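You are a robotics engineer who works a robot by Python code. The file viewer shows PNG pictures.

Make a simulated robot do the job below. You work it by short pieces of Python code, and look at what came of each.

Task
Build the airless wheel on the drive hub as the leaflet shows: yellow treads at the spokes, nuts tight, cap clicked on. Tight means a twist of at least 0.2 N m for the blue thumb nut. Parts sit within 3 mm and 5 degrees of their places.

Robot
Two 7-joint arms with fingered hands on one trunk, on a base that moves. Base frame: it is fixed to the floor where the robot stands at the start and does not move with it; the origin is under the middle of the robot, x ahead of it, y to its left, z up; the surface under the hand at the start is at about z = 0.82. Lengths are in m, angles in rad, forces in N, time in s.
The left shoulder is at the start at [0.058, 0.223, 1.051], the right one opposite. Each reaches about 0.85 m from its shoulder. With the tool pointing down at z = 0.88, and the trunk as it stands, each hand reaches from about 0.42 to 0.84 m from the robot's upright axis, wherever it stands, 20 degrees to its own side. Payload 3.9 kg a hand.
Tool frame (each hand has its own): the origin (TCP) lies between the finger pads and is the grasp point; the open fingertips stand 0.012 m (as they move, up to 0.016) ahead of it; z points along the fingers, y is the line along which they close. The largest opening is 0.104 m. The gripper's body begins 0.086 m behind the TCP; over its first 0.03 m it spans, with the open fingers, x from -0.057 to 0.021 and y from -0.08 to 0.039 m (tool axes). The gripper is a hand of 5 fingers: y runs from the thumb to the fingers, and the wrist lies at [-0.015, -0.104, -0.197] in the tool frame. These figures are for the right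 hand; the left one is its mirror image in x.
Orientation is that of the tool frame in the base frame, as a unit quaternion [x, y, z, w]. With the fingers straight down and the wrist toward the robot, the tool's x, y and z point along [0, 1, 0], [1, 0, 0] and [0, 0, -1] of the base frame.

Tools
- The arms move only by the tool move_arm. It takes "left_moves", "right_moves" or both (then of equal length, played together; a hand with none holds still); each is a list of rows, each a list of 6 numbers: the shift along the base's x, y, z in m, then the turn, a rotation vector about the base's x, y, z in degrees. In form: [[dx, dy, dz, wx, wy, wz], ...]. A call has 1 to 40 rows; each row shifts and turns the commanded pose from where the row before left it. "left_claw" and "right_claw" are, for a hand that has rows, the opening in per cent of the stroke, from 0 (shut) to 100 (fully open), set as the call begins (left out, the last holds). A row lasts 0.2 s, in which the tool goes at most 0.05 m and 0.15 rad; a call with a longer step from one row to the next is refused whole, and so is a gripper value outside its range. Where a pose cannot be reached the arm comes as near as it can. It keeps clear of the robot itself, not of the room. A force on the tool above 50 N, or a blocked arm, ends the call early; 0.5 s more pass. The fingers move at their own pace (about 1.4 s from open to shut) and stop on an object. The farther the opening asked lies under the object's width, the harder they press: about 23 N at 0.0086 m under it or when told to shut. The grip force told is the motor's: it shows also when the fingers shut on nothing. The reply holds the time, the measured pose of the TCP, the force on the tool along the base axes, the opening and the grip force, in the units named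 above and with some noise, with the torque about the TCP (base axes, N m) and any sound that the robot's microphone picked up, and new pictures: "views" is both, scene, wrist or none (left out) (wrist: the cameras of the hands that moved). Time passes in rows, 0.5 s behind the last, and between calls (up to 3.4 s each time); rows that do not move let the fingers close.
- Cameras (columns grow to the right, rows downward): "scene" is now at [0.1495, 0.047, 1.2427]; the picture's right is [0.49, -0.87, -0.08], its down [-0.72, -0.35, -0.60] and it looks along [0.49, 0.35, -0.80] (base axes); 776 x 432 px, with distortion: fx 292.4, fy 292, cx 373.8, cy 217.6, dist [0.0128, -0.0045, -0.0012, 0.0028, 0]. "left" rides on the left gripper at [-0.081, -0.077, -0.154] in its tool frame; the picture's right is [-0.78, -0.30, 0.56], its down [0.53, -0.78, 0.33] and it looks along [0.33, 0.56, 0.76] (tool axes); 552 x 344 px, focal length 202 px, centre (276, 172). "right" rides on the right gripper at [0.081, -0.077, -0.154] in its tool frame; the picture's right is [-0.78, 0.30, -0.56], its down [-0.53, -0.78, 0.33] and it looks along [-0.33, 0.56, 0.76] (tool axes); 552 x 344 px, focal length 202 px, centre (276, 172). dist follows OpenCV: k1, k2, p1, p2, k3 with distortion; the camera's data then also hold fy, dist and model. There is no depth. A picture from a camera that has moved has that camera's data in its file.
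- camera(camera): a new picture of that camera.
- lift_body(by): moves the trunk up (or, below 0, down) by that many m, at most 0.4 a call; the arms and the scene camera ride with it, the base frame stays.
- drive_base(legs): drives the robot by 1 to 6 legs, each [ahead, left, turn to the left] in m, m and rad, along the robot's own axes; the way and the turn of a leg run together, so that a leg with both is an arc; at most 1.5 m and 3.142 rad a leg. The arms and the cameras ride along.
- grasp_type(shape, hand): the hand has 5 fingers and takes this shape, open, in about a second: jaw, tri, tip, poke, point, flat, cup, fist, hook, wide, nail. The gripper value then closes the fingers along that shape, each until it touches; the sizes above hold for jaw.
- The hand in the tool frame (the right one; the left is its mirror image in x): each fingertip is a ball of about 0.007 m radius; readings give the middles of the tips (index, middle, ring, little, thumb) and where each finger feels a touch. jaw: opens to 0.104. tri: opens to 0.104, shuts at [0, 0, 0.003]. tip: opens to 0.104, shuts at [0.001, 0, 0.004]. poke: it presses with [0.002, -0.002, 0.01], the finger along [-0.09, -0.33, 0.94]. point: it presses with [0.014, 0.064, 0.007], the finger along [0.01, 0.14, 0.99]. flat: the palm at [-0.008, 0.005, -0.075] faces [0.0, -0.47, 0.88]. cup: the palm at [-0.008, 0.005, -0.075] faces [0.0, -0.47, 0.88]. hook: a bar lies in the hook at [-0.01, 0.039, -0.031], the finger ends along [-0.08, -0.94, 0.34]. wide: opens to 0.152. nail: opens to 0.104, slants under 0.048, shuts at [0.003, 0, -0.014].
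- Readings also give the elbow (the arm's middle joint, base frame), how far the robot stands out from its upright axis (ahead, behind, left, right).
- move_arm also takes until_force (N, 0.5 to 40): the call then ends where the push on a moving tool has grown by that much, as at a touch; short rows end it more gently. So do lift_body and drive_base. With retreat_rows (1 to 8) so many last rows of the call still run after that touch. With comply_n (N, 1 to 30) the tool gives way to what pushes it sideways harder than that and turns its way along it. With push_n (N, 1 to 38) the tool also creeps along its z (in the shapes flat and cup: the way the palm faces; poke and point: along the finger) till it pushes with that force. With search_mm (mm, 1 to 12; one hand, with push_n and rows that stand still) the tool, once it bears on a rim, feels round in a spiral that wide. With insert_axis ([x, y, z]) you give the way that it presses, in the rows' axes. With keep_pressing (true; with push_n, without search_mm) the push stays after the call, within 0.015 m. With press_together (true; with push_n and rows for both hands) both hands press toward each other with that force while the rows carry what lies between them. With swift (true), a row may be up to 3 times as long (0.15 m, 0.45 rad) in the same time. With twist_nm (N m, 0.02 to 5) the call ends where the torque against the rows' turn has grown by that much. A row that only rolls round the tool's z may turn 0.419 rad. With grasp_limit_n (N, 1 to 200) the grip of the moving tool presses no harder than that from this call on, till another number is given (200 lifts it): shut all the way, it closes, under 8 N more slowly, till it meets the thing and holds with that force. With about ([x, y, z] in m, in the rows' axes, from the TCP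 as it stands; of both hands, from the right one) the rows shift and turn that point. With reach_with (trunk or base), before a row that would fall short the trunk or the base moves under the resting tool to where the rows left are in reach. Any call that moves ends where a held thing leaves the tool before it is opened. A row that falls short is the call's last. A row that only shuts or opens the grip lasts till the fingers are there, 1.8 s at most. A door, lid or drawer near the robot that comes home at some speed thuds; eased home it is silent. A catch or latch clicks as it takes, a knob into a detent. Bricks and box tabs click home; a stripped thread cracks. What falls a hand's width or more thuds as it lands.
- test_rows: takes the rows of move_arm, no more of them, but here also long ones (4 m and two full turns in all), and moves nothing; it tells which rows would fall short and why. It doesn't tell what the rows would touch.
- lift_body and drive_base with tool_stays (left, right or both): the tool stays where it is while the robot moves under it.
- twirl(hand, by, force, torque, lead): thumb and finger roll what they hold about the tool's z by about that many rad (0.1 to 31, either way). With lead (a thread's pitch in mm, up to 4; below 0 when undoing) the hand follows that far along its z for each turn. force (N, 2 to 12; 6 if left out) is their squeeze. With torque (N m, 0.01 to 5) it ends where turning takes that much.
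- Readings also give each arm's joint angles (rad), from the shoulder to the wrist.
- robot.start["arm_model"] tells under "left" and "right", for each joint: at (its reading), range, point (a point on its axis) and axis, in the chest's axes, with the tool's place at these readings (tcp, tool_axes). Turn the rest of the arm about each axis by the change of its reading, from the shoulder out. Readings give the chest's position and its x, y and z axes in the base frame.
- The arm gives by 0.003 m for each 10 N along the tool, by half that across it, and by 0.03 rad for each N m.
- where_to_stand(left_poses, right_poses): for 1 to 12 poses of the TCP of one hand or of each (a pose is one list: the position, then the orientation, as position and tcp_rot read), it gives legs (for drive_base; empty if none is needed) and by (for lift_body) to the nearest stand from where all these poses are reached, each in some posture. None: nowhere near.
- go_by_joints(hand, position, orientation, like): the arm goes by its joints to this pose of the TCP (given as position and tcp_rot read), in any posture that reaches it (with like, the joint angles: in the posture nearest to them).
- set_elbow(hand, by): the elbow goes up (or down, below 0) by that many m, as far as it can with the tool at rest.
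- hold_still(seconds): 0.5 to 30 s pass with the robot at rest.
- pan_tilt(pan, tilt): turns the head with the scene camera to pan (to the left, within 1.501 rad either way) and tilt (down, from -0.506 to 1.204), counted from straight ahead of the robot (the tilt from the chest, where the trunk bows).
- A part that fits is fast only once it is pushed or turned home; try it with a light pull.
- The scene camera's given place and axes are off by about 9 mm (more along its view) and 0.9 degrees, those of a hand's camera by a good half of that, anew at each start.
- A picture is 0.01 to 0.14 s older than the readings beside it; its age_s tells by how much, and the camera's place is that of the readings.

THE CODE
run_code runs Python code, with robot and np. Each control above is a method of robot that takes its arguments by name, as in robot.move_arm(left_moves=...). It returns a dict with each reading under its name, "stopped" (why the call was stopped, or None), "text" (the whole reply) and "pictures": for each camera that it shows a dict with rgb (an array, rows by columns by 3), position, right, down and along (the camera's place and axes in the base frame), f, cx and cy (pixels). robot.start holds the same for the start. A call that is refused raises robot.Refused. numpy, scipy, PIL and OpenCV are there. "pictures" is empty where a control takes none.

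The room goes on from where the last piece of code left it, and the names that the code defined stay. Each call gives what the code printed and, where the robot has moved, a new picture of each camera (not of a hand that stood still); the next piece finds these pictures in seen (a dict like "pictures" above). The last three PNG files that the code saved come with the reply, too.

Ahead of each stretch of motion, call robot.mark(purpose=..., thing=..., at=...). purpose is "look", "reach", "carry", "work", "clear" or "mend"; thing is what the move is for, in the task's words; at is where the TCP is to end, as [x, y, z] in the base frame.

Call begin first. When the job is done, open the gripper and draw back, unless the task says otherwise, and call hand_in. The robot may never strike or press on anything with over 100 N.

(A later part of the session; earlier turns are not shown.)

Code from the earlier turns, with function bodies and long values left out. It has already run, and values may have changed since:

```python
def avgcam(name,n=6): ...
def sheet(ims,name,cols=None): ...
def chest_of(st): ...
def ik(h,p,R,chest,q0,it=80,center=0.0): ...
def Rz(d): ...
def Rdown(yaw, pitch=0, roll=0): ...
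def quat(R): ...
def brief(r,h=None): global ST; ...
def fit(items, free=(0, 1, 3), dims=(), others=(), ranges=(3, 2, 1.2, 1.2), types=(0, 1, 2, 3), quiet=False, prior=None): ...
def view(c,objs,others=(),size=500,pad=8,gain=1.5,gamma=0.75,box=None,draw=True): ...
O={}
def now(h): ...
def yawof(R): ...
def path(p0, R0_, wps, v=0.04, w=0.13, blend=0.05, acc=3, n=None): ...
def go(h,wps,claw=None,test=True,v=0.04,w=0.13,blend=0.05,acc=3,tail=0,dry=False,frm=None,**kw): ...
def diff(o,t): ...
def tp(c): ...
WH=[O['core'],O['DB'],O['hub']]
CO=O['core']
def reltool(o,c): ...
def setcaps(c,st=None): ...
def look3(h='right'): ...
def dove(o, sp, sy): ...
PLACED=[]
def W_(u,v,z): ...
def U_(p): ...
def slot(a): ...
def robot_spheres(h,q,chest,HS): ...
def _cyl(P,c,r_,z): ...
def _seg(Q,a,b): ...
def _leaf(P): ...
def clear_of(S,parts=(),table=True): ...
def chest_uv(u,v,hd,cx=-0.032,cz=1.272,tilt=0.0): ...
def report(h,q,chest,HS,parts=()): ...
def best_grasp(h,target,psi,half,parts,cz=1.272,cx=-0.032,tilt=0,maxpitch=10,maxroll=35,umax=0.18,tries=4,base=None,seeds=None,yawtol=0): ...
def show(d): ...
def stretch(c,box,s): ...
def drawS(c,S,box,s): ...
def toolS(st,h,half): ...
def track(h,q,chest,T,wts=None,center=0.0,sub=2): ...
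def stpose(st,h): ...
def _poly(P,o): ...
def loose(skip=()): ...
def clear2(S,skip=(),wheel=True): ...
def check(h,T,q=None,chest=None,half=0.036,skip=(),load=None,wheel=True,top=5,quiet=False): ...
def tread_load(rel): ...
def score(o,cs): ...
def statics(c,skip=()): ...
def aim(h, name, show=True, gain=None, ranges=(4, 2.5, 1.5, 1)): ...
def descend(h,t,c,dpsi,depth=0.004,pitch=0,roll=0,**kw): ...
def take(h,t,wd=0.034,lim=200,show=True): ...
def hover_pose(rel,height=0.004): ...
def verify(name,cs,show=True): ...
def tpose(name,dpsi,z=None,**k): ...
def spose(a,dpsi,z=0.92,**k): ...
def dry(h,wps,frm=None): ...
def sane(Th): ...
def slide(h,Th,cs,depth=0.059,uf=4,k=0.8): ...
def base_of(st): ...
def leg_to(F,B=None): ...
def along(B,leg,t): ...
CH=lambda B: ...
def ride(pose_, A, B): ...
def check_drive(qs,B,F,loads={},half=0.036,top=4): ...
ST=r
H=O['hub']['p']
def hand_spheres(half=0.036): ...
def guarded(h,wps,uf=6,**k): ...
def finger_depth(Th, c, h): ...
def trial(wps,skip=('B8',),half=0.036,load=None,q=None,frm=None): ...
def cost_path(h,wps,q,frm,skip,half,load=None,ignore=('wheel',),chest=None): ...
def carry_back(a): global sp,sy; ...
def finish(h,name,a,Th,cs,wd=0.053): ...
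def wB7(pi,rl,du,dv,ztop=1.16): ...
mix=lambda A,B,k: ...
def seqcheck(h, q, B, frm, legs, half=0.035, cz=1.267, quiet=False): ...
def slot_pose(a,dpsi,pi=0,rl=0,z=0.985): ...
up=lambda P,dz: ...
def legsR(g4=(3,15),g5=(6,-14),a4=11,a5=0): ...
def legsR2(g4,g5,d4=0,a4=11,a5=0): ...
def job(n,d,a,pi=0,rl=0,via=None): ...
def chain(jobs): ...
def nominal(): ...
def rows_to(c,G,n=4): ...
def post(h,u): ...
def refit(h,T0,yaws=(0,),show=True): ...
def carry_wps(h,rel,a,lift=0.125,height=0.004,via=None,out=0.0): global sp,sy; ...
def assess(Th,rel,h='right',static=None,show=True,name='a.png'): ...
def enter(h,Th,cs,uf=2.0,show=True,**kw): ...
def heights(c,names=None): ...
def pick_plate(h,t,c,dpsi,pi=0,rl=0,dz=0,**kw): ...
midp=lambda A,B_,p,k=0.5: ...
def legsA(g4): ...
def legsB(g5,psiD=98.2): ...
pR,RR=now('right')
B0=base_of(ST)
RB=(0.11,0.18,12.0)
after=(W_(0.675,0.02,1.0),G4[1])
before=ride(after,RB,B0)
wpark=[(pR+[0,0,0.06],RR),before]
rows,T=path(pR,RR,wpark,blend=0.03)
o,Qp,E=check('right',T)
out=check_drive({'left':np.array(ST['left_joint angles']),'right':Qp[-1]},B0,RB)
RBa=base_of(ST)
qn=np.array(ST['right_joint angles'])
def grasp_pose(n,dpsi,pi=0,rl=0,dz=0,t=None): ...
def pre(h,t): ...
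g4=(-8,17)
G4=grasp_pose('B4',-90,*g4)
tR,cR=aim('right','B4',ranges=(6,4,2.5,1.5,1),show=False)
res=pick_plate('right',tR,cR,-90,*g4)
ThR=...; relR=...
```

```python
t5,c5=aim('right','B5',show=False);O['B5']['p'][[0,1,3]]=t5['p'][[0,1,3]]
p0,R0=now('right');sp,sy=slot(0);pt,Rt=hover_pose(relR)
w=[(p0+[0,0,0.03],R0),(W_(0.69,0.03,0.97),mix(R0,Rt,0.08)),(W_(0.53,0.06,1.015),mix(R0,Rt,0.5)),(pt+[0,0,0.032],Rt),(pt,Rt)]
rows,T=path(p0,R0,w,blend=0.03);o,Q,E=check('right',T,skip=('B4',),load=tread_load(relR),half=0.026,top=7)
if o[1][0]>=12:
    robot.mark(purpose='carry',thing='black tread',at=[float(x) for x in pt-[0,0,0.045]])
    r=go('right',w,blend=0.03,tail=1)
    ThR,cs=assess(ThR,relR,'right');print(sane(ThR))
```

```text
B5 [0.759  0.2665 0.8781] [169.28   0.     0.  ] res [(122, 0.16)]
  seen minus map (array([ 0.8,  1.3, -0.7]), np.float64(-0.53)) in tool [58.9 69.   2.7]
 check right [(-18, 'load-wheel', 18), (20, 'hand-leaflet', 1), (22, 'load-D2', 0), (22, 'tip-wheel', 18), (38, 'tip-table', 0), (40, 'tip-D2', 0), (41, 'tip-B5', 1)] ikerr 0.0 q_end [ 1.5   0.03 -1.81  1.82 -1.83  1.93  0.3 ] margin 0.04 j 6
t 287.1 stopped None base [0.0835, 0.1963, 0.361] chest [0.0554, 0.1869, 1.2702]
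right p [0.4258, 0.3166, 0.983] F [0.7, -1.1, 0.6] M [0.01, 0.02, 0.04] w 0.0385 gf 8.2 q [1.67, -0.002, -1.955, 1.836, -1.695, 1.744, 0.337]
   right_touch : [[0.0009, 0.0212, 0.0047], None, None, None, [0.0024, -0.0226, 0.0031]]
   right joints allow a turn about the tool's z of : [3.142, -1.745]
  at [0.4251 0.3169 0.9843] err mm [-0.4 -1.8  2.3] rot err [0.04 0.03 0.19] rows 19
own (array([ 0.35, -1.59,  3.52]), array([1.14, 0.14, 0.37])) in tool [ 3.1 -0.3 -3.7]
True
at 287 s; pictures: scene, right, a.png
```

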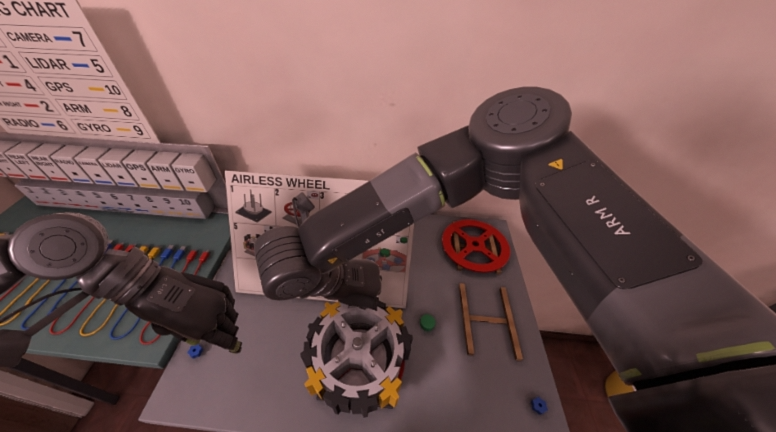

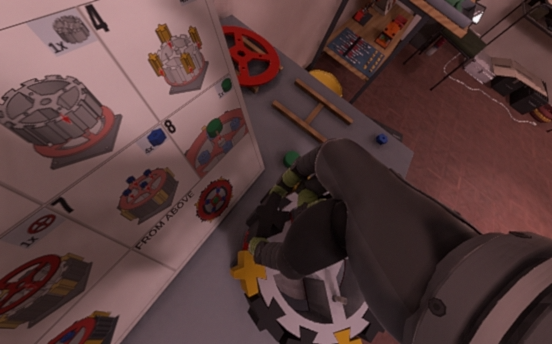

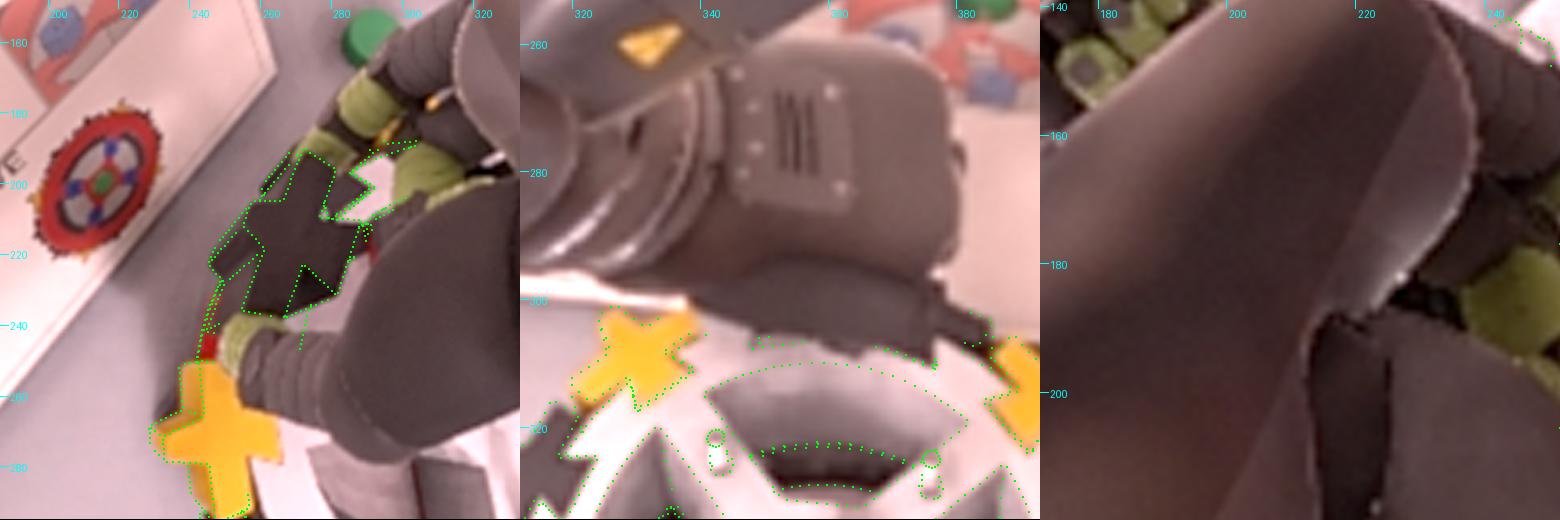

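```python
ThR,cs=enter('right',ThR,cs)
if ST['stopped'] is None and dove(ThR,sp,sy)[0][2]<-5: cs=finish('right','B4',0,ThR,cs,wd=0.055)
```

```text
row [-0.0015  0.0022 -0.0013 -0.996  -0.566  -0.3673]
t 289.4 stopped None base [0.0835, 0.1963, 0.361] chest [0.0555, 0.1868, 1.2702]
right p [0.4242, 0.319, 0.9701] F [0.2, 0.6, -0.3] M [0.0, 0.01, 0.0] w 0.0385 gf 8.0 q [1.621, -0.024, -1.96, 1.803, -1.726, 1.772, 0.346]
   right_touch : [[0.0005, 0.0206, 0.0052], None, None, None, [0.0019, -0.0231, 0.0032]]
   right joints allow a turn about the tool's z of : [3.84, -1.745]
  at [0.4233 0.3189 0.9688] yaw -67.84 tilt [ 11.88 -13.22]
own (array([-0.6 , -0.25, -9.17]), array([ 0.18,  0.33, -0.21])) in tool [ 3.4 -0.4 -3.8]
t 291.4 stopped None base [0.0835, 0.1963, 0.361] chest [0.0559, 0.1851, 1.2708]
right p [0.4224, 0.3184, 0.9435] F [-2.9, -1.2, 0.6] M [0.04, 0.07, -0.01] w 0.032 gf 8.2 q [1.531, -0.019, -1.958, 1.773, -1.808, 1.794, 0.342]
   right_touch : [[0.0006, 0.0194, 0.003], None, None, None, [0.001, -0.0204, 0.0017]]
   right joints allow a turn about the tool's z of : [3.84, -1.745]
  at [0.4211 0.3176 0.9441] yaw -67.81 tilt [ 11.82 -13.11]
 sank 24.7 of 27.0
t 292.6 stopped None base [0.0836, 0.1964, 0.361] chest [0.0561, 0.1853, 1.2708]
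right p [0.423, 0.3189, 0.943] F [-0.6, -0.7, 0.5] M [0.04, -0.01, -0.02] w 0.0561 gf 0.0 q [1.532, -0.019, -1.958, 1.773, -1.81, 1.792, 0.342]
   left_mean force : [-0.15, 0.14, 0.03]
   right_mean force : [-1.63, -1.11, 0.37]
   right joints allow a turn about the tool's z of : [3.84, -1.745]
[[ 0.      0.0349  0.004 ]
 [-0.0092 -0.004  -0.0469]
 [ 0.0004 -0.0357  0.0027]]
[]
B4 slot 0 radial, along, top over core (mm) [-0.5  0.9  1.9] yaw 0.7 ['right']
at 293 s; pictures: scene, right, a.png
```

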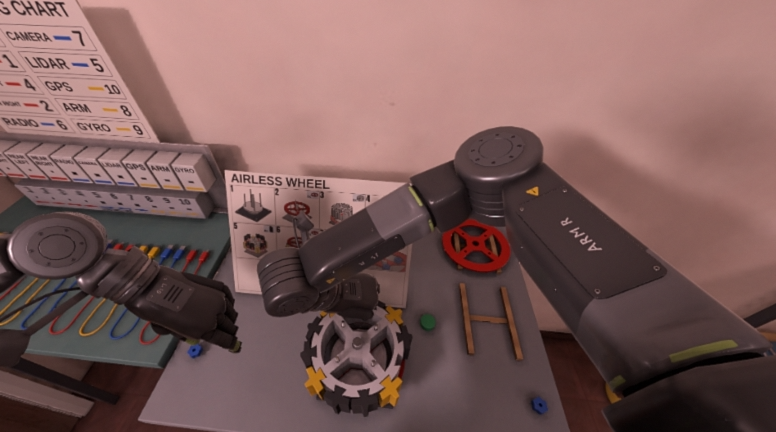

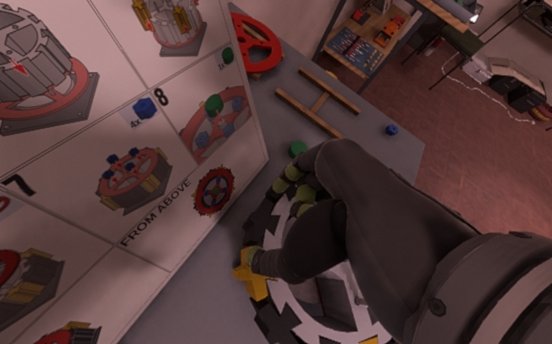

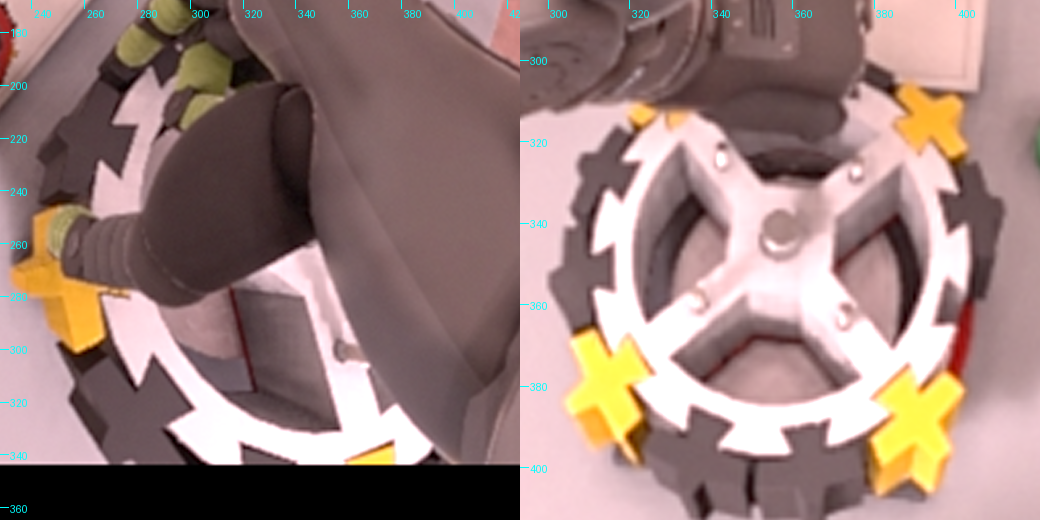

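```python
nominal();pR,RR=now('right');g5=(9,-15);G5=grasp_pose('B5',-90,*g5);ch=chest_of(ST)
def jcheck(h,qa,qb,chest,half=0.035,skip=()):
    HS=hand_spheres(half);best={};P=[]
    for i,t in enumerate(np.linspace(0,1,25)):
        p,R,f,b,a=robot_spheres(h,qa+(qb-qa)*t,chest,HS);P.append(U_(p))
        for k,v in clear2(np.vstack([f,b,a]),skip).items():
            if k not in best or v.min()<best[k][0]:best[k]=(v.min(),i)
    print('  ',sorted((round(v*1000),k,i) for k,(v,i) in best.items())[:4]);print(np.round(np.array(P)[::4],3).tolist())
for ex,en in (((W_(0.48,0.06,1.04),Rdown(-45,-4,8)),(W_(0.66,-0.02,1.02),G5[1])),((W_(0.52,0.0,1.04),Rdown(-30,0,5)),(W_(0.66,-0.03,1.02),G5[1]))):
    wex=[(pR+[0,0,0.055],RR),ex];rows,T=path(pR,RR,wex,blend=0.03);o,Q,E=check('right',T)
    qb,e=ik('right',en[0],en[1],ch,[1.75,1.08,-2.1,1.66,1.98,-0.37,-0.79],60);print(np.round(qb,2),e);jcheck('right',Q[-1],qb,ch)
    st,L=legsB(g5);seqcheck('right',qb,RBa,en,L[:2])
```

```text
check right [(-16, 'tip-wheel', 0), (5, 'hand-wheel', 0), (81, 'tip-leaflet', 0), (93, 'hand-leaflet', 0), (109, 'tip-table', 0)] ikerr 0.0 q_end [ 1.85  0.69 -2.    2.4  -1.89  1.76 -0.26] margin 0.11 j 4
[ 1.8   1.24 -2.09  1.77  1.99 -0.47 -0.89] 0.00010974141733387658
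   [(40, 'leaflet', 19), (70, 'wheel', 5), (131, 'wall', 20), (168, 'D2', 24)]
[[0.48, 0.06, 1.04], [0.365, 0.094, 1.023], [0.345, 0.187, 1.099], [0.468, 0.239, 1.177], [0.633, 0.18, 1.173], [0.707, 0.059, 1.092], [0.66, -0.02, 1.02]]
   toB5 0.0 0.47 3 0.13 [(16, 'hand-leaflet', 9), (18, 'hand-wall', 9)] [ 1.28  0.48 -1.79  0.88  2.23 -0.4  -1.18]
   B5>8 0.0 0.37 4 0.13 [(16, 'hand-leaflet', 0), (18, 'hand-wall', 1)] [ 1.34  0.84 -1.82  2.07  2.09 -1.01 -1.8 ]
 check right [(-16, 'tip-wheel', 0), (5, 'hand-wheel', 0), (81, 'tip-leaflet', 0), (93, 'hand-leaflet', 0), (109, 'tip-table', 0)] ikerr 0.0 q_end [ 1.99  0.94 -2.19  2.41 -2.14  1.61 -0.73] margin 0.1 j 4
[ 1.78  1.27 -2.07  1.76  2.02 -0.49 -0.93] 0.00014691471264755538
   [(46, 'leaflet', 18), (65, 'wheel', 6), (120, 'wall', 19), (157, 'K', 4)]
[[0.52, 0.0, 1.04], [0.412, 0.06, 1.013], [0.4, 0.156, 1.087], [0.516, 0.193, 1.167], [0.662, 0.125, 1.165], [0.715, 0.019, 1.085], [0.66, -0.03, 1.02]]
   toB5 0.0 0.49 3 0.13 [(16, 'hand-leaflet', 9), (18, 'hand-wall', 9)] [ 1.28  0.48 -1.79  0.88  2.24 -0.39 -1.18]
   B5>8 0.0 0.37 4 0.13 [(16, 'hand-leaflet', 0), (18, 'hand-wall', 1)] [ 1.34  0.84 -1.83  2.07  2.1  -1.01 -1.8 ]
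at 293 s; pictures: none, as the robot has not moved
```

```python
for ex,en in (((W_(0.58,-0.10,1.04),Rdown(-10,0,5)),(W_(0.64,-0.10,1.03),G5[1])),((W_(0.60,-0.08,1.03),Rdown(15,0,5)),(W_(0.66,-0.08,1.02),Rdown(79,12,-10))),((W_(0.60,-0.06,1.03),Rdown(30,5,5)),(W_(0.66,-0.05,1.02),Rdown(79,15,-10)))):
    wex=[(pR+[0,0,0.055],RR),(W_(0.5,0.08,1.03),Rdown(-40,-4,8)),ex];rows,T=path(pR,RR,wex,blend=0.03);o,Q,E=check('right',T)
    qb,e=ik('right',en[0],en[1],ch,[1.75,1.2,-2.1,1.7,1.98,-0.37,-0.79],60);print(np.round(qb,2),e);jcheck('right',Q[-1],qb,ch)
```

```text
check right [(-16, 'tip-wheel', 0), (5, 'hand-wheel', 0), (81, 'tip-leaflet', 0), (93, 'hand-leaflet', 0), (109, 'tip-table', 0)] ikerr 0.0 q_end [ 2.1   1.43 -2.27  2.24 -2.28  1.21 -1.61] margin 0.14 j 4
[ 1.76  1.45 -1.99  1.74  2.13 -0.64 -1.15] 6.858036467904641e-06
   [(93, 'leaflet', 10), (99, 'wall', 18), (171, 'wheel', 6), (184, 'table', 2)]
[[0.58, -0.1, 1.04], [0.523, 0.009, 1.046], [0.553, 0.071, 1.139], [0.654, 0.032, 1.207], [0.733, -0.068, 1.174], [0.72, -0.129, 1.078], [0.64, -0.1, 1.03]]
 check right [(-16, 'tip-wheel', 0), (5, 'hand-wheel', 0), (81, 'tip-leaflet', 0), (93, 'hand-leaflet', 0), (109, 'tip-table', 0)] ikerr 0.0 q_end [ 2.1   1.43 -2.31  2.11 -2.11  0.87 -2.13] margin 0.14 j 4
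[ 1.64  1.34 -1.91  1.61  2.33 -0.66 -1.26] 0.00010381173424980344
   [(67, 'wall', 16), (84, 'leaflet', 7), (165, 'D2', 23), (181, 'table', 23)]
[[0.6, -0.08, 1.03], [0.574, 0.017, 1.068], [0.629, 0.045, 1.157], [0.722, -0.019, 1.194], [0.77, -0.109, 1.137], [0.735, -0.137, 1.045], [0.66, -0.08, 1.02]]
 check right [(-16, 'tip-wheel', 0), (5, 'hand-wheel', 0), (81, 'tip-leaflet', 0), (93, 'hand-leaflet', 0), (109, 'tip-table', 0)] ikerr 0.0 q_end [ 2.15  1.45 -2.39  2.1  -2.03  0.66 -2.42] margin 0.12 j 4
[ 1.61  1.32 -1.89  1.65  2.36 -0.58 -1.25] 5.586723289031999e-05
   [(77, 'wall', 16), (88, 'leaflet', 6), (163, 'D2', 23), (179, 'table', 23)]
[[0.6, -0.06, 1.03], [0.584, 0.022, 1.078], [0.64, 0.038, 1.157], [0.723, -0.022, 1.181], [0.762, -0.095, 1.123], [0.728, -0.109, 1.039], [0.66, -0.05, 1.02]]
at 293 s; pictures: none, as the robot has not moved
```

```python
ex,en=(W_(0.57,-0.10,1.04),Rdown(-10,0,5)),(W_(0.635,-0.10,1.03),G5[1])
qb,e=ik('right',en[0],en[1],ch,[1.76,1.45,-1.99,1.74,2.13,-0.64,-1.15],60)
robot.mark(purpose='reach',thing='black tread',at=[float(x) for x in G5[0]])
r=go('right',[(pR+[0,0,0.055],RR),(W_(0.5,0.08,1.03),Rdown(-40,-4,8)),ex],blend=0.04)
heights(setcaps(avgcam('scene',4)))
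r=robot.go_by_joints(hand='right',position=[float(x) for x in en[0]],orientation=[float(x) for x in quat(en[1])],like=[float(x) for x in qb]);brief(r,'right');print(r['text'][:300])
```

```text
t 296.3 stopped None base [0.0835, 0.1963, 0.361] chest [0.0572, 0.1832, 1.2705]
right p [0.5775, -0.016, 1.0386] F [0.1, 0.6, 0.4] M [-0.04, 0.03, 0.01] w 0.0557 gf 0.0 q [1.979, 1.468, -2.145, 2.285, -2.299, 1.239, -1.607]
   right joints allow a turn about the tool's z of : [5.236, -0.873]
  at [ 0.5759 -0.0168  1.0368] err mm [-2.5  0.9 -3.2] rot err [ 0.17 -0.05  0.03] rows 13
scene tops over core mm {'Y1': 3.4, 'Y3': -2.8, 'Y2': -2.8, 'Y4': -1.2, 'B8': -2.1, 'B7': -0.5, 'B1': -2.3, 'B6': -2.8, 'B2': 3.3, 'B3': -3.2, 'B4': -2.8}
t 302.5 stopped None base [0.0835, 0.1963, 0.361] chest [0.0576, 0.1831, 1.2705]
right p [0.6438, -0.0085, 1.0298] F [-0.4, -0.4, -0.3] M [-0.03, 0.01, 0.03] w 0.0557 gf 0.2 q [1.859, 1.457, -2.089, 1.761, 2.133, -0.634, -1.145]
t: 302.5
left_position: [0.2563, 0.4802, 1.0285]
left_tcp_rot: [1.0, 0.025, -0.001, 0.002]
left_contact_force: [0.6, 0.1, -0.5]
left_moment: [0.0, 0.0, -0.02]
left_gripper_width: 0.0519
left_grip_force: 0.0
left_shape: tip
left_fingertips: [[-0.0005, 0.0328, 0.0037], [0.0083, -0.004, -0.0471], [0.02
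at 303 s; pictures: scene, right
```

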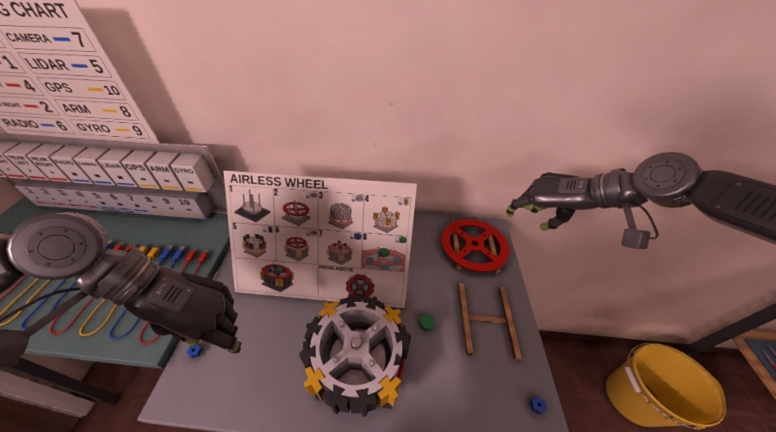

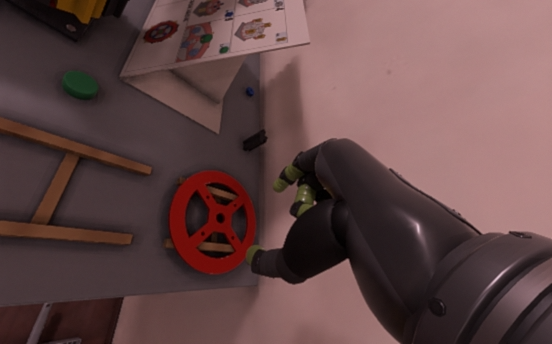

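```python
g5=(10,-15);G5=grasp_pose('B5',-90,*g5)
w=[(W_(0.775,0.08,0.95),G5[1]),up(G5,0.045),up(G5,0.03)];rows,T=path(*now('right'),w+[G5],blend=0.03);o,Q,E=check('right',T,skip=('B5',),top=6)
if o[0][0]>=12:
    r=go('right',w,blend=0.03,tail=1,v=0.03)
    tR,cR=aim('right','B5',ranges=(6,4,2.5,1.5,1),show=False)
    res=pick_plate('right',tR,cR,-90,*g5,until_force=4)
    if res:ThR,relR=res
```

```text
check right [(18, 'hand-leaflet', 10), (19, 'hand-wall', 10), (36, 'tip-table', 12), (42, 'tip-wall', 10), (52, 'hand-table', 12), (63, 'arm-leaflet', 10)] ikerr 0.0 q_end [ 1.29  0.47 -1.84  0.87  2.39 -0.37 -1.29] margin 0.46 j 3
t 306.7 stopped None base [0.0835, 0.1963, 0.361] chest [0.0576, 0.1869, 1.2727]
right p [0.757, 0.2657, 0.9038] F [0.4, 0.9, 0.5] M [-0.04, 0.01, -0.02] w 0.0557 gf 0.1 q [1.37, 0.517, -1.894, 0.96, 2.335, -0.365, -1.173]
   right joints allow a turn about the tool's z of : [0.349, -0.524]
  at [0.7584 0.2637 0.9046] err mm [ 0.4 -2.3  1.3] rot err [-0.1   0.05 -0.3 ] rows 15
B5 [0.7594 0.2652 0.8787] [168.91   0.     0.  ] res [(126, 0.15)]
  seen minus map (array([ 0.4, -1.2, -0.1]), np.float64(-0.37)) in tool [ 5.9 -2.8 25.1]
t 308.4 stopped None base [0.0835, 0.1963, 0.361] chest [0.0577, 0.1868, 1.2727]
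right p [0.7571, 0.2672, 0.8748] F [-0.3, 0.7, -1.0] M [0.04, 0.02, 0.01] w 0.0557 gf 0.0 q [1.272, 0.485, -1.805, 0.88, 2.335, -0.368, -1.262]
   right joints allow a turn about the tool's z of : [0.524, -0.524]
  at [0.7568 0.2665 0.8747] yaw 78.98 tilt [  7.33 -16.72]
   right before closing: top in tool [-3.8  0.9 -3.2] axis at the tips [-2.  -0.4]
t 309.5 stopped None base [0.0835, 0.1963, 0.361] chest [0.0577, 0.1869, 1.2727]
right p [0.757, 0.2674, 0.8747] F [0.0, 0.0, 0.3] M [0.0, -0.03, 0.01] w 0.0397 gf 8.1 q [1.272, 0.483, -1.805, 0.88, 2.335, -0.368, -1.262]
   left_mean force : [-0.01, -0.06, -0.06]
   right_mean force : [0.01, 0.05, 0.19]
   right_touch : [[0.0008, 0.0216, 0.0032], None, None, None, [0.0011, -0.0222, 0.003]]
   right joints allow a turn about the tool's z of : [0.524, -0.524]
[[-0.0006  0.0256  0.0039]
 [-0.0089 -0.0036 -0.0527]
 [ 0.0001 -0.0284  0.0034]]
Th [0.7609 0.2684 0.8784] [168.42  -0.19   1.18] res [(130, 0.14)]
  moved by (array([ 1.2,  2.3, -0.4]), np.float64(-0.38), array([-0.19,  1.18])) in tool [-4.4  3.2 -2.2]
at 310 s; pictures: scene, right, a.png
```

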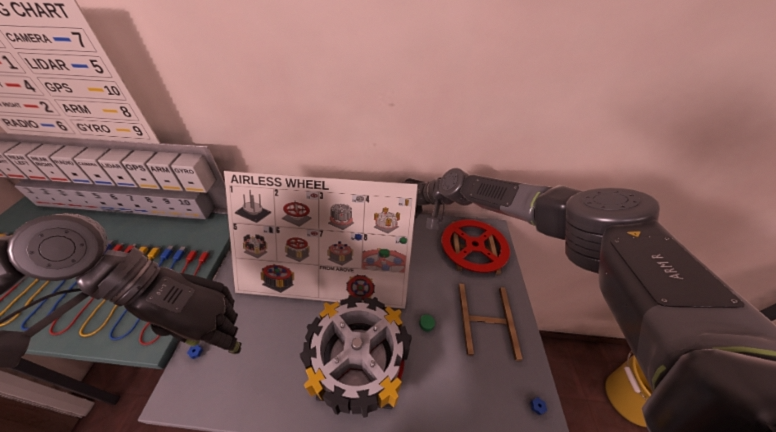

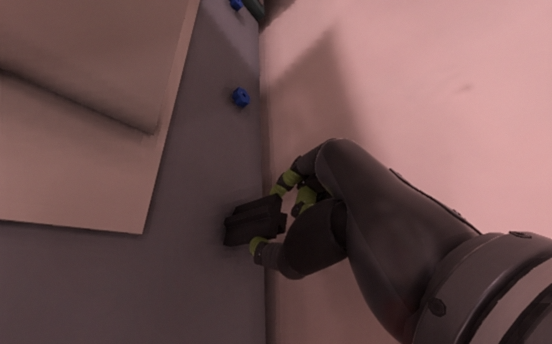

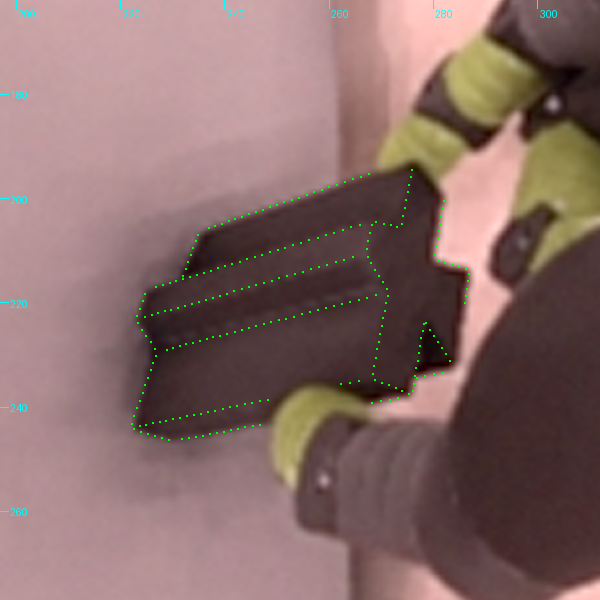

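```python
cN3=setcaps(avgcam('right',6))
p0,R0=now('right');sp,sy=slot(8);pt,Rt=hover_pose(relR)
w=[(p0+[0,0,0.035],R0),(W_(0.77,0.06,0.945),R0),(W_(0.55,0.01,1.01),mix(R0,Rt,0.5)),(pt+[0,0,0.032],Rt),(pt,Rt)]
rows,T=path(p0,R0,w,blend=0.03);o,Q,E=check('right',T,skip=('B5',),load=tread_load(relR),half=0.026,top=7)
if o[1][0]>=12:
    robot.mark(purpose='carry',thing='black tread',at=[float(x) for x in pt-[0,0,0.045]])
    r=go('right',w,blend=0.03,tail=1)
    ThR,cs=assess(ThR,relR,'right');print(sane(ThR))
```

```text
check right [(-18, 'load-wheel', 19), (15, 'hand-leaflet', 0), (20, 'hand-wall', 0), (23, 'tip-wheel', 19), (38, 'hand-wheel', 19), (39, 'tip-table', 0), (41, 'load-wall', 0)] ikerr 0.0 q_end [ 1.41  0.89 -1.79  2.11  2.2  -1.06 -1.83] margin 0.38 j 4
t 314.3 stopped None base [0.0835, 0.1963, 0.361] chest [0.0575, 0.1846, 1.2714]
right p [0.3327, 0.1911, 0.9823] F [0.0, 0.3, -0.2] M [0.01, 0.0, 0.0] w 0.0389 gf 8.3 q [1.422, 0.874, -1.813, 2.098, 2.215, -1.058, -1.841]
   right_touch : [[0.0011, 0.0208, 0.0021], None, None, None, [0.0019, -0.0235, 0.0045]]
   right joints allow a turn about the tool's z of : [1.222, -2.443]
  at [0.3326 0.1899 0.9826] err mm [-0.1  0.4 -0.9] rot err [0.02 0.08 0.26] rows 20
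own (array([ 1.64, -0.07,  1.19]), array([-1.01, -0.94, -0.53])) in tool [-4.5  3.1 -1.6]
Th [0.3316 0.1924 0.985 ] [-97.63  -0.72   1.14] res [(146, 0.16), (17, 0.24)]
all ['right', 'scene'] (array([1.82, 0.05, 1.42]), array([-1.04, -0.87, -0.35]))
True
at 314 s; pictures: scene, right, a.png
```

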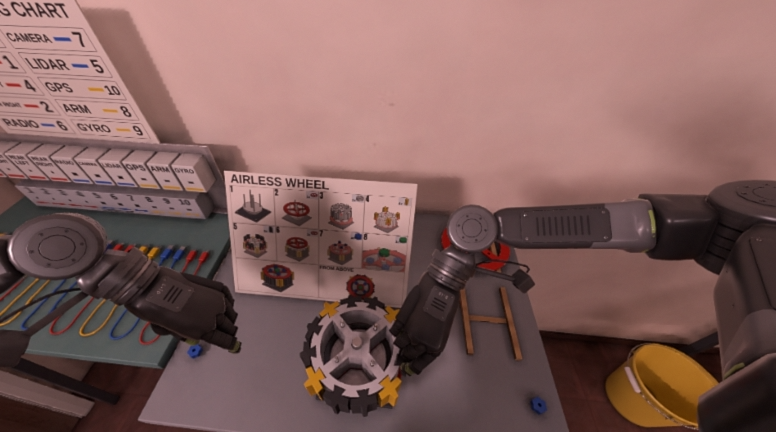

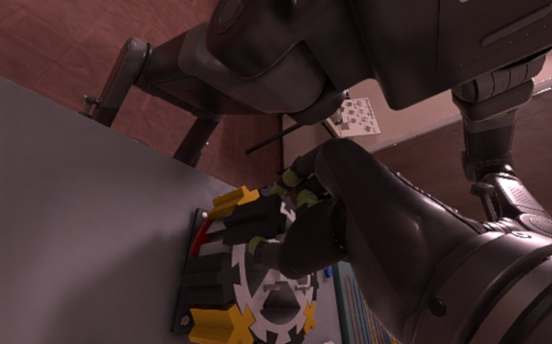

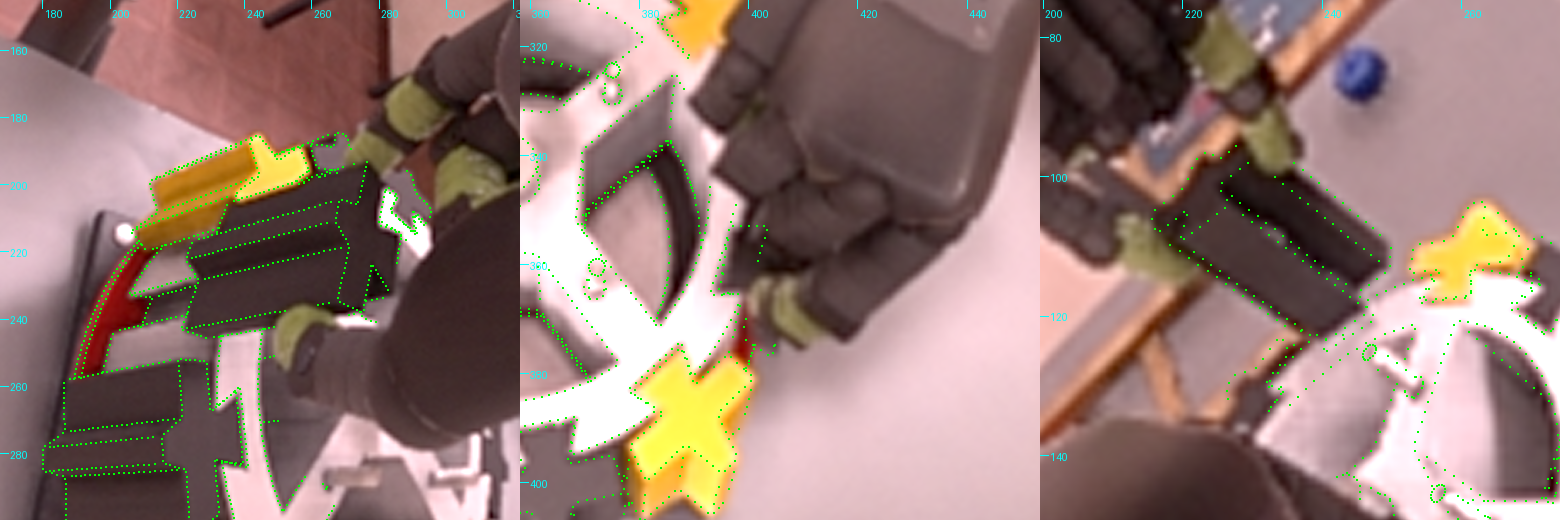

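```python
ThR,cs=enter('right',ThR,cs)
if ST['stopped'] is None and dove(ThR,sp,sy)[0][2]<-5: cs=finish('right','B5',8,ThR,cs,wd=0.055)
```

```text
row [-0.0008  0.0011  0.0002  0.7273 -1.1376  0.3479]
t 316.5 stopped None base [0.0835, 0.1963, 0.361] chest [0.0573, 0.1847, 1.2714]
right p [0.3329, 0.1914, 0.971] F [-0.4, 0.4, 0.0] M [0.01, 0.04, -0.02] w 0.0387 gf 7.8 q [1.403, 0.876, -1.819, 2.103, 2.175, -1.031, -1.852]
   right_touch : [[0.0009, 0.0206, 0.0027], None, None, None, [0.0013, -0.0237, 0.0042]]
   right joints allow a turn about the tool's z of : [1.047, -2.443]
  at [0.3344 0.1914 0.9716] yaw 173.89 tilt [18.02  7.71]
own (array([-2.49,  0.99, -8.02]), array([-0.01,  2.85, -1.18])) in tool [-4.2  3.5 -1.4]
Th [0.3317 0.1922 0.9753] [-98.49   3.06  -0.3 ] res [(137, 0.18), (25, 0.43)]
all ['right', 'scene'] (array([-2.1 ,  1.32, -7.47]), array([-0.13,  3.07, -1.21]))
t 318.2 stopped None base [0.0835, 0.1963, 0.361] chest [0.0565, 0.1839, 1.2728]
right p [0.3327, 0.1928, 0.9429] F [-0.2, 0.4, -1.1] M [-0.02, 0.0, 0.01] w 0.0368 gf 7.9 q [1.356, 0.831, -1.854, 2.042, 2.142, -1.021, -1.892]
   right_touch : [[0.0009, 0.0226, 0.0036], None, None, None, [0.0011, -0.0219, 0.0026]]
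   right joints allow a turn about the tool's z of : [1.222, -2.618]
  at [0.3322 0.1924 0.9439] yaw 174.87 tilt [16.77  8.02]
 sank 27.7 of 28.4
t 319.7 stopped None base [0.0835, 0.1963, 0.361] chest [0.0568, 0.1839, 1.2728]
right p [0.3324, 0.1912, 0.9425] F [-0.6, 0.2, 0.0] M [0.02, 0.0, 0.01] w 0.0548 gf 0.2 q [1.354, 0.833, -1.854, 2.044, 2.14, -1.019, -1.892]
   left_mean force : [0.02, 0.12, 0.02]
   right_mean force : [-0.04, 0.03, 0.1]
   right joints allow a turn about the tool's z of : [1.222, -2.618]
[[-0.0003  0.0341  0.0038]
 [-0.0087 -0.0045 -0.0476]
 [-0.0004 -0.0347  0.0029]]
[]
B5 slot 8 radial, along, top over core (mm) [-1.1  0.5 -0.4] yaw 1.2 ['right', 'left']
at 320 s; pictures: scene, right, a.png
```

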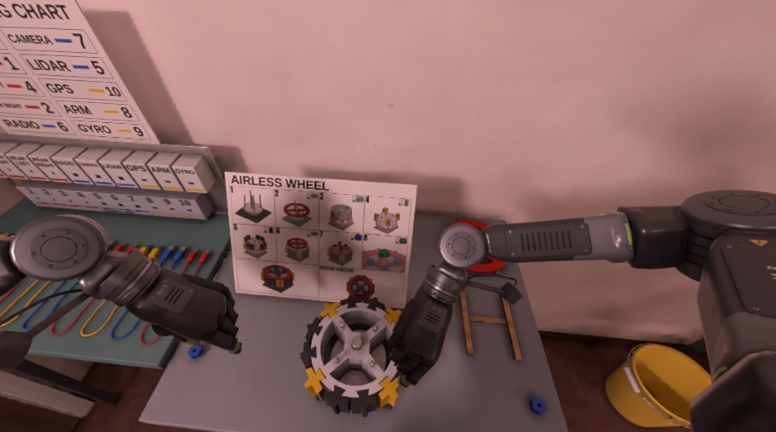

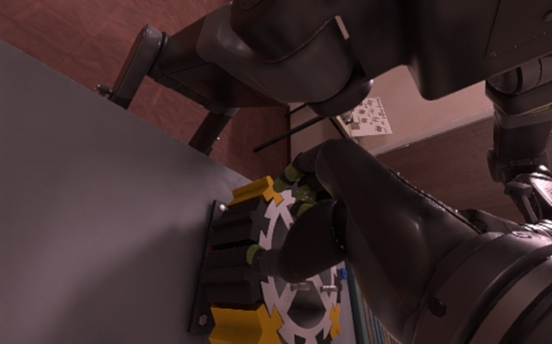

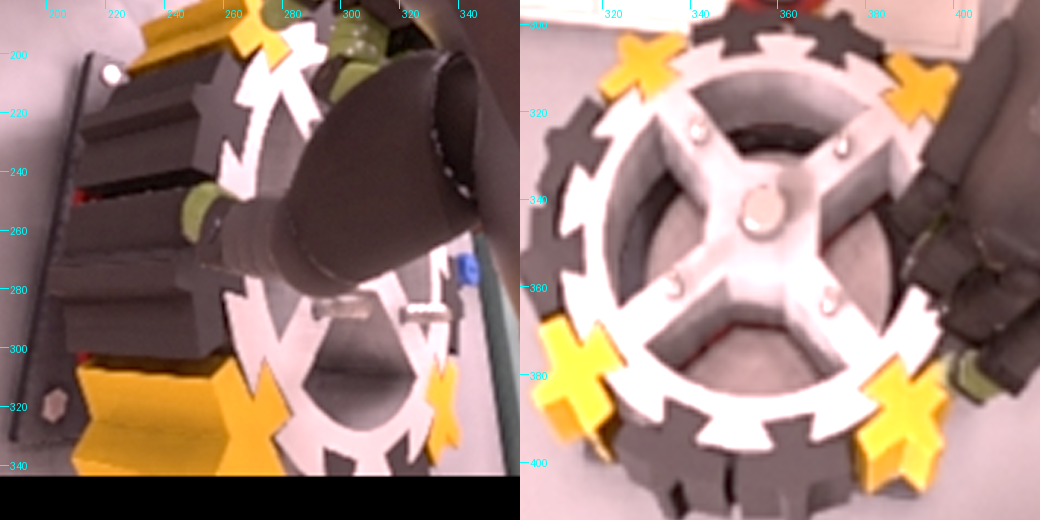

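```python
nominal();cs=look3('right')
heights(cs[2]);heights(cs[0])
sheet([view(cs[2],[O['core']],WH+PLACED,size=800,pad=14,gain=2.6,draw=False),view(cs[0],[O['core']],WH+PLACED,size=800,pad=14,gain=2.6,draw=False)],'a.png')
print(O['D2'],O['DB'],[o['name'] for o in WH],CO['p'],H)
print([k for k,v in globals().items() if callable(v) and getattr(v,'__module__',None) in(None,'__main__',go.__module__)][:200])
```

```text
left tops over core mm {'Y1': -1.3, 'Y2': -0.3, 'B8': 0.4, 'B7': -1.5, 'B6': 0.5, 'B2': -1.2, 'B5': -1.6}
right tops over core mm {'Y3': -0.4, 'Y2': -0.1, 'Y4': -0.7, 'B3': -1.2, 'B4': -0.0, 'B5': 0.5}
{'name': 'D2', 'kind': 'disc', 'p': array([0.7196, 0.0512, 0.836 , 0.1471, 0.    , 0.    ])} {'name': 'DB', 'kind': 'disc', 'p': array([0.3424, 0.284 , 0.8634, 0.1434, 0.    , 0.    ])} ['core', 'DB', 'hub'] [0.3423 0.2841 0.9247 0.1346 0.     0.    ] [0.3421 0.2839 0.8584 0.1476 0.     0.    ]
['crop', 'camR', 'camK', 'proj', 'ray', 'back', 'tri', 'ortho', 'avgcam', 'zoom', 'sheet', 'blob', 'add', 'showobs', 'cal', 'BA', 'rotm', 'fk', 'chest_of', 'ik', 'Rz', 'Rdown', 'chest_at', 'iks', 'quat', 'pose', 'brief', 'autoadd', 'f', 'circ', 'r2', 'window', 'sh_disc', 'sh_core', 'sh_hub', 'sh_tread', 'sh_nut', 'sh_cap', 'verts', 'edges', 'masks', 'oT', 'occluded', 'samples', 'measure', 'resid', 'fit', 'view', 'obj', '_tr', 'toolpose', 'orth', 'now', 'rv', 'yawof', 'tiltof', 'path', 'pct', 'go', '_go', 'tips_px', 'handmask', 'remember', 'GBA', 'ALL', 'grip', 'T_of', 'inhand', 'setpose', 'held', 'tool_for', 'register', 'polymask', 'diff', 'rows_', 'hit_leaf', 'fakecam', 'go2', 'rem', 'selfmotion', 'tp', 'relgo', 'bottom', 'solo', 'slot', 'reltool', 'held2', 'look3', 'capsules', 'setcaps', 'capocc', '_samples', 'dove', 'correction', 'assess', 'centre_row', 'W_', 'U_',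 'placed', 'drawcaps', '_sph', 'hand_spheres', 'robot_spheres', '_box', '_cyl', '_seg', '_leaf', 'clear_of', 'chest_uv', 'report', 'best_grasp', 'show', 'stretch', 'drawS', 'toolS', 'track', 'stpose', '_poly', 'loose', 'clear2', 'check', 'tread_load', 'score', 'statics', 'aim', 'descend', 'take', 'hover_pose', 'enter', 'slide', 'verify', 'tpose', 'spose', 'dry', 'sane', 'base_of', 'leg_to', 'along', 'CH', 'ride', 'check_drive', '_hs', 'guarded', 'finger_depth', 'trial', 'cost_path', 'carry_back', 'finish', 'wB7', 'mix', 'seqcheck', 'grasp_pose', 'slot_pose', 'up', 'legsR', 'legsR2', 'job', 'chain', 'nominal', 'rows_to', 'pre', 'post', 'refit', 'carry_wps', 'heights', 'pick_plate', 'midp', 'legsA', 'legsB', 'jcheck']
at 320 s; pictures: a.png
```

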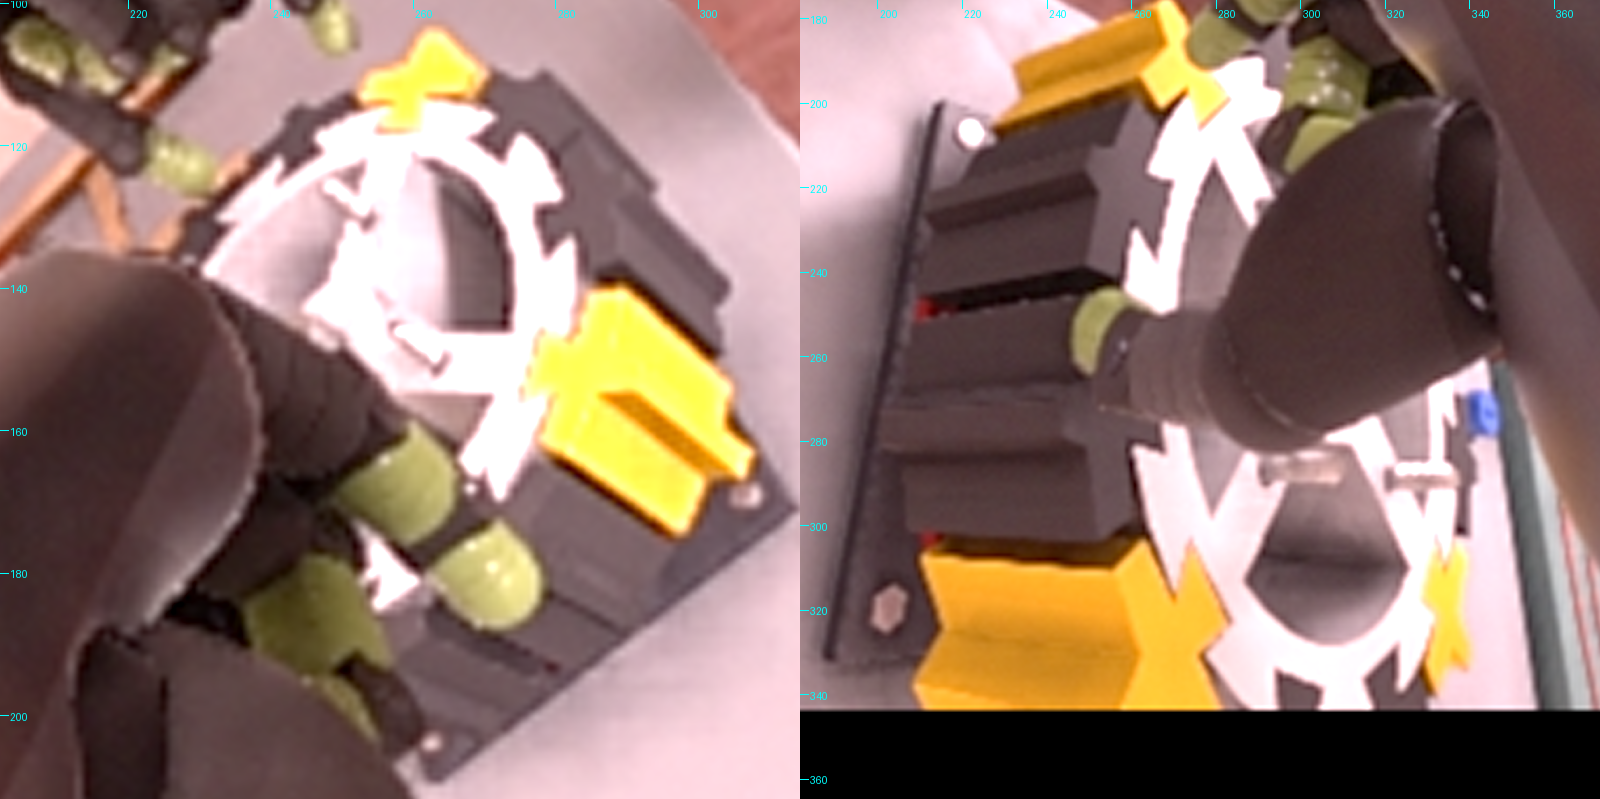

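```python
pR,RR=now('right');D2G=(O['D2']['p'][:3]+[0,0,0.001],Rdown(8.3))
w=[(pR+[0,0,0.055],RR),(W_(0.55,-0.02,1.0),Rdown(92,3,-5)),up(D2G,0.085)]
rows,T=path(pR,RR,w,blend=0.04);o,Q,E=check('right',T,skip=('D2',),top=5)
robot.mark(purpose='reach',thing='second red disc',at=[float(x) for x in D2G[0]])
r=go('right',w,blend=0.04)
r=robot.grasp_type(shape='tri',hand='right');brief(r,'right')
r=go('right',[up(D2G,0.03)],claw=0.064,v=0.02,acc=2,tail=2,grasp_limit_n=9);print(np.array(r['right_fingertips']))
c=setcaps(avgcam('right',5));tD=dict(O['D2']);tD['p']=O['D2']['p'].copy()
fit([(tD,[c])],(0,1,2,3),ranges=(5,3,2,1.2),prior=[.004,.004,.002,.1,1,1]);print(diff(tD,O['D2']['p']),np.round(reltool(tD,c)[0]*1000,1))
view(c,[tD],size=900,pad=20,gain=2.0).save('a.png')
```

```text
 check right [(-16, 'tip-wheel', 0), (-3, 'hand-wheel', 0), (74, 'hand-wall', 26), (74, 'tip-wall', 26), (84, 'hand-leaflet', 26)] ikerr 0.0 q_end [ 1.43  1.   -1.86  1.58  0.83 -0.81  1.2 ] margin 0.39 j 4
t 326.2 stopped None base [0.0835, 0.1963, 0.361] chest [0.0568, 0.1839, 1.2742]
right p [0.719, 0.051, 0.9206] F [-0.9, 0.7, -0.6] M [0.0, -0.02, 0.0] w 0.0546 gf 0.1 q [1.436, 1.004, -1.871, 1.583, 0.824, -0.801, 1.201]
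   right joints allow a turn about the tool's z of : [2.269, -0.349]
  at [0.7188 0.0531 0.9205] err mm [-0.8  1.9 -1.5] rot err [-0.25 -0.04  0.08] rows 26
t 327.1 stopped None base [0.0835, 0.1963, 0.361] chest [0.0568, 0.1839, 1.2742]
right p [0.7188, 0.0509, 0.921] F [-0.8, -0.5, -0.5] M [0.02, 0.0, 0.02] w 0.0962 gf 0.0 q [1.436, 1.005, -1.871, 1.585, 0.824, -0.803, 1.201]
t 329.4 stopped None base [0.0835, 0.1963, 0.361] chest [0.0568, 0.1839, 1.2742]
right p [0.7191, 0.0492, 0.8682] F [0.9, 0.6, 0.2] M [0.04, -0.01, -0.03] w 0.0636 gf 0.1 q [1.312, 0.953, -1.861, 1.48, 0.737, -0.703, 1.264]
   left_mean force : [0.15, 0.32, -0.31]
   right_mean force : [-0.05, 0.51, -0.33]
   right joints allow a turn about the tool's z of : [2.094, -0.349]
  at [0.7176 0.0494 0.8683] err mm [-2.  -1.7  1.3] rot err [0.27 0.18 0.15] rows 6
[[ 0.0079  0.039   0.0044]
 [-0.0094  0.0385  0.0039]
 [-0.0247 -0.0064 -0.0559]
 [-0.037  -0.008  -0.0619]
 [-0.0001 -0.0397  0.003 ]]
D2 [0.7186 0.0513 0.8371] [8.6 0.  0. ] res [(678, 0.22)]
(array([-1. ,  0.2,  1.2]), np.float64(0.17), array([0., 0.])) [ 1.6  1.3 31.2]
at 329 s; pictures: scene, right, a.png
```

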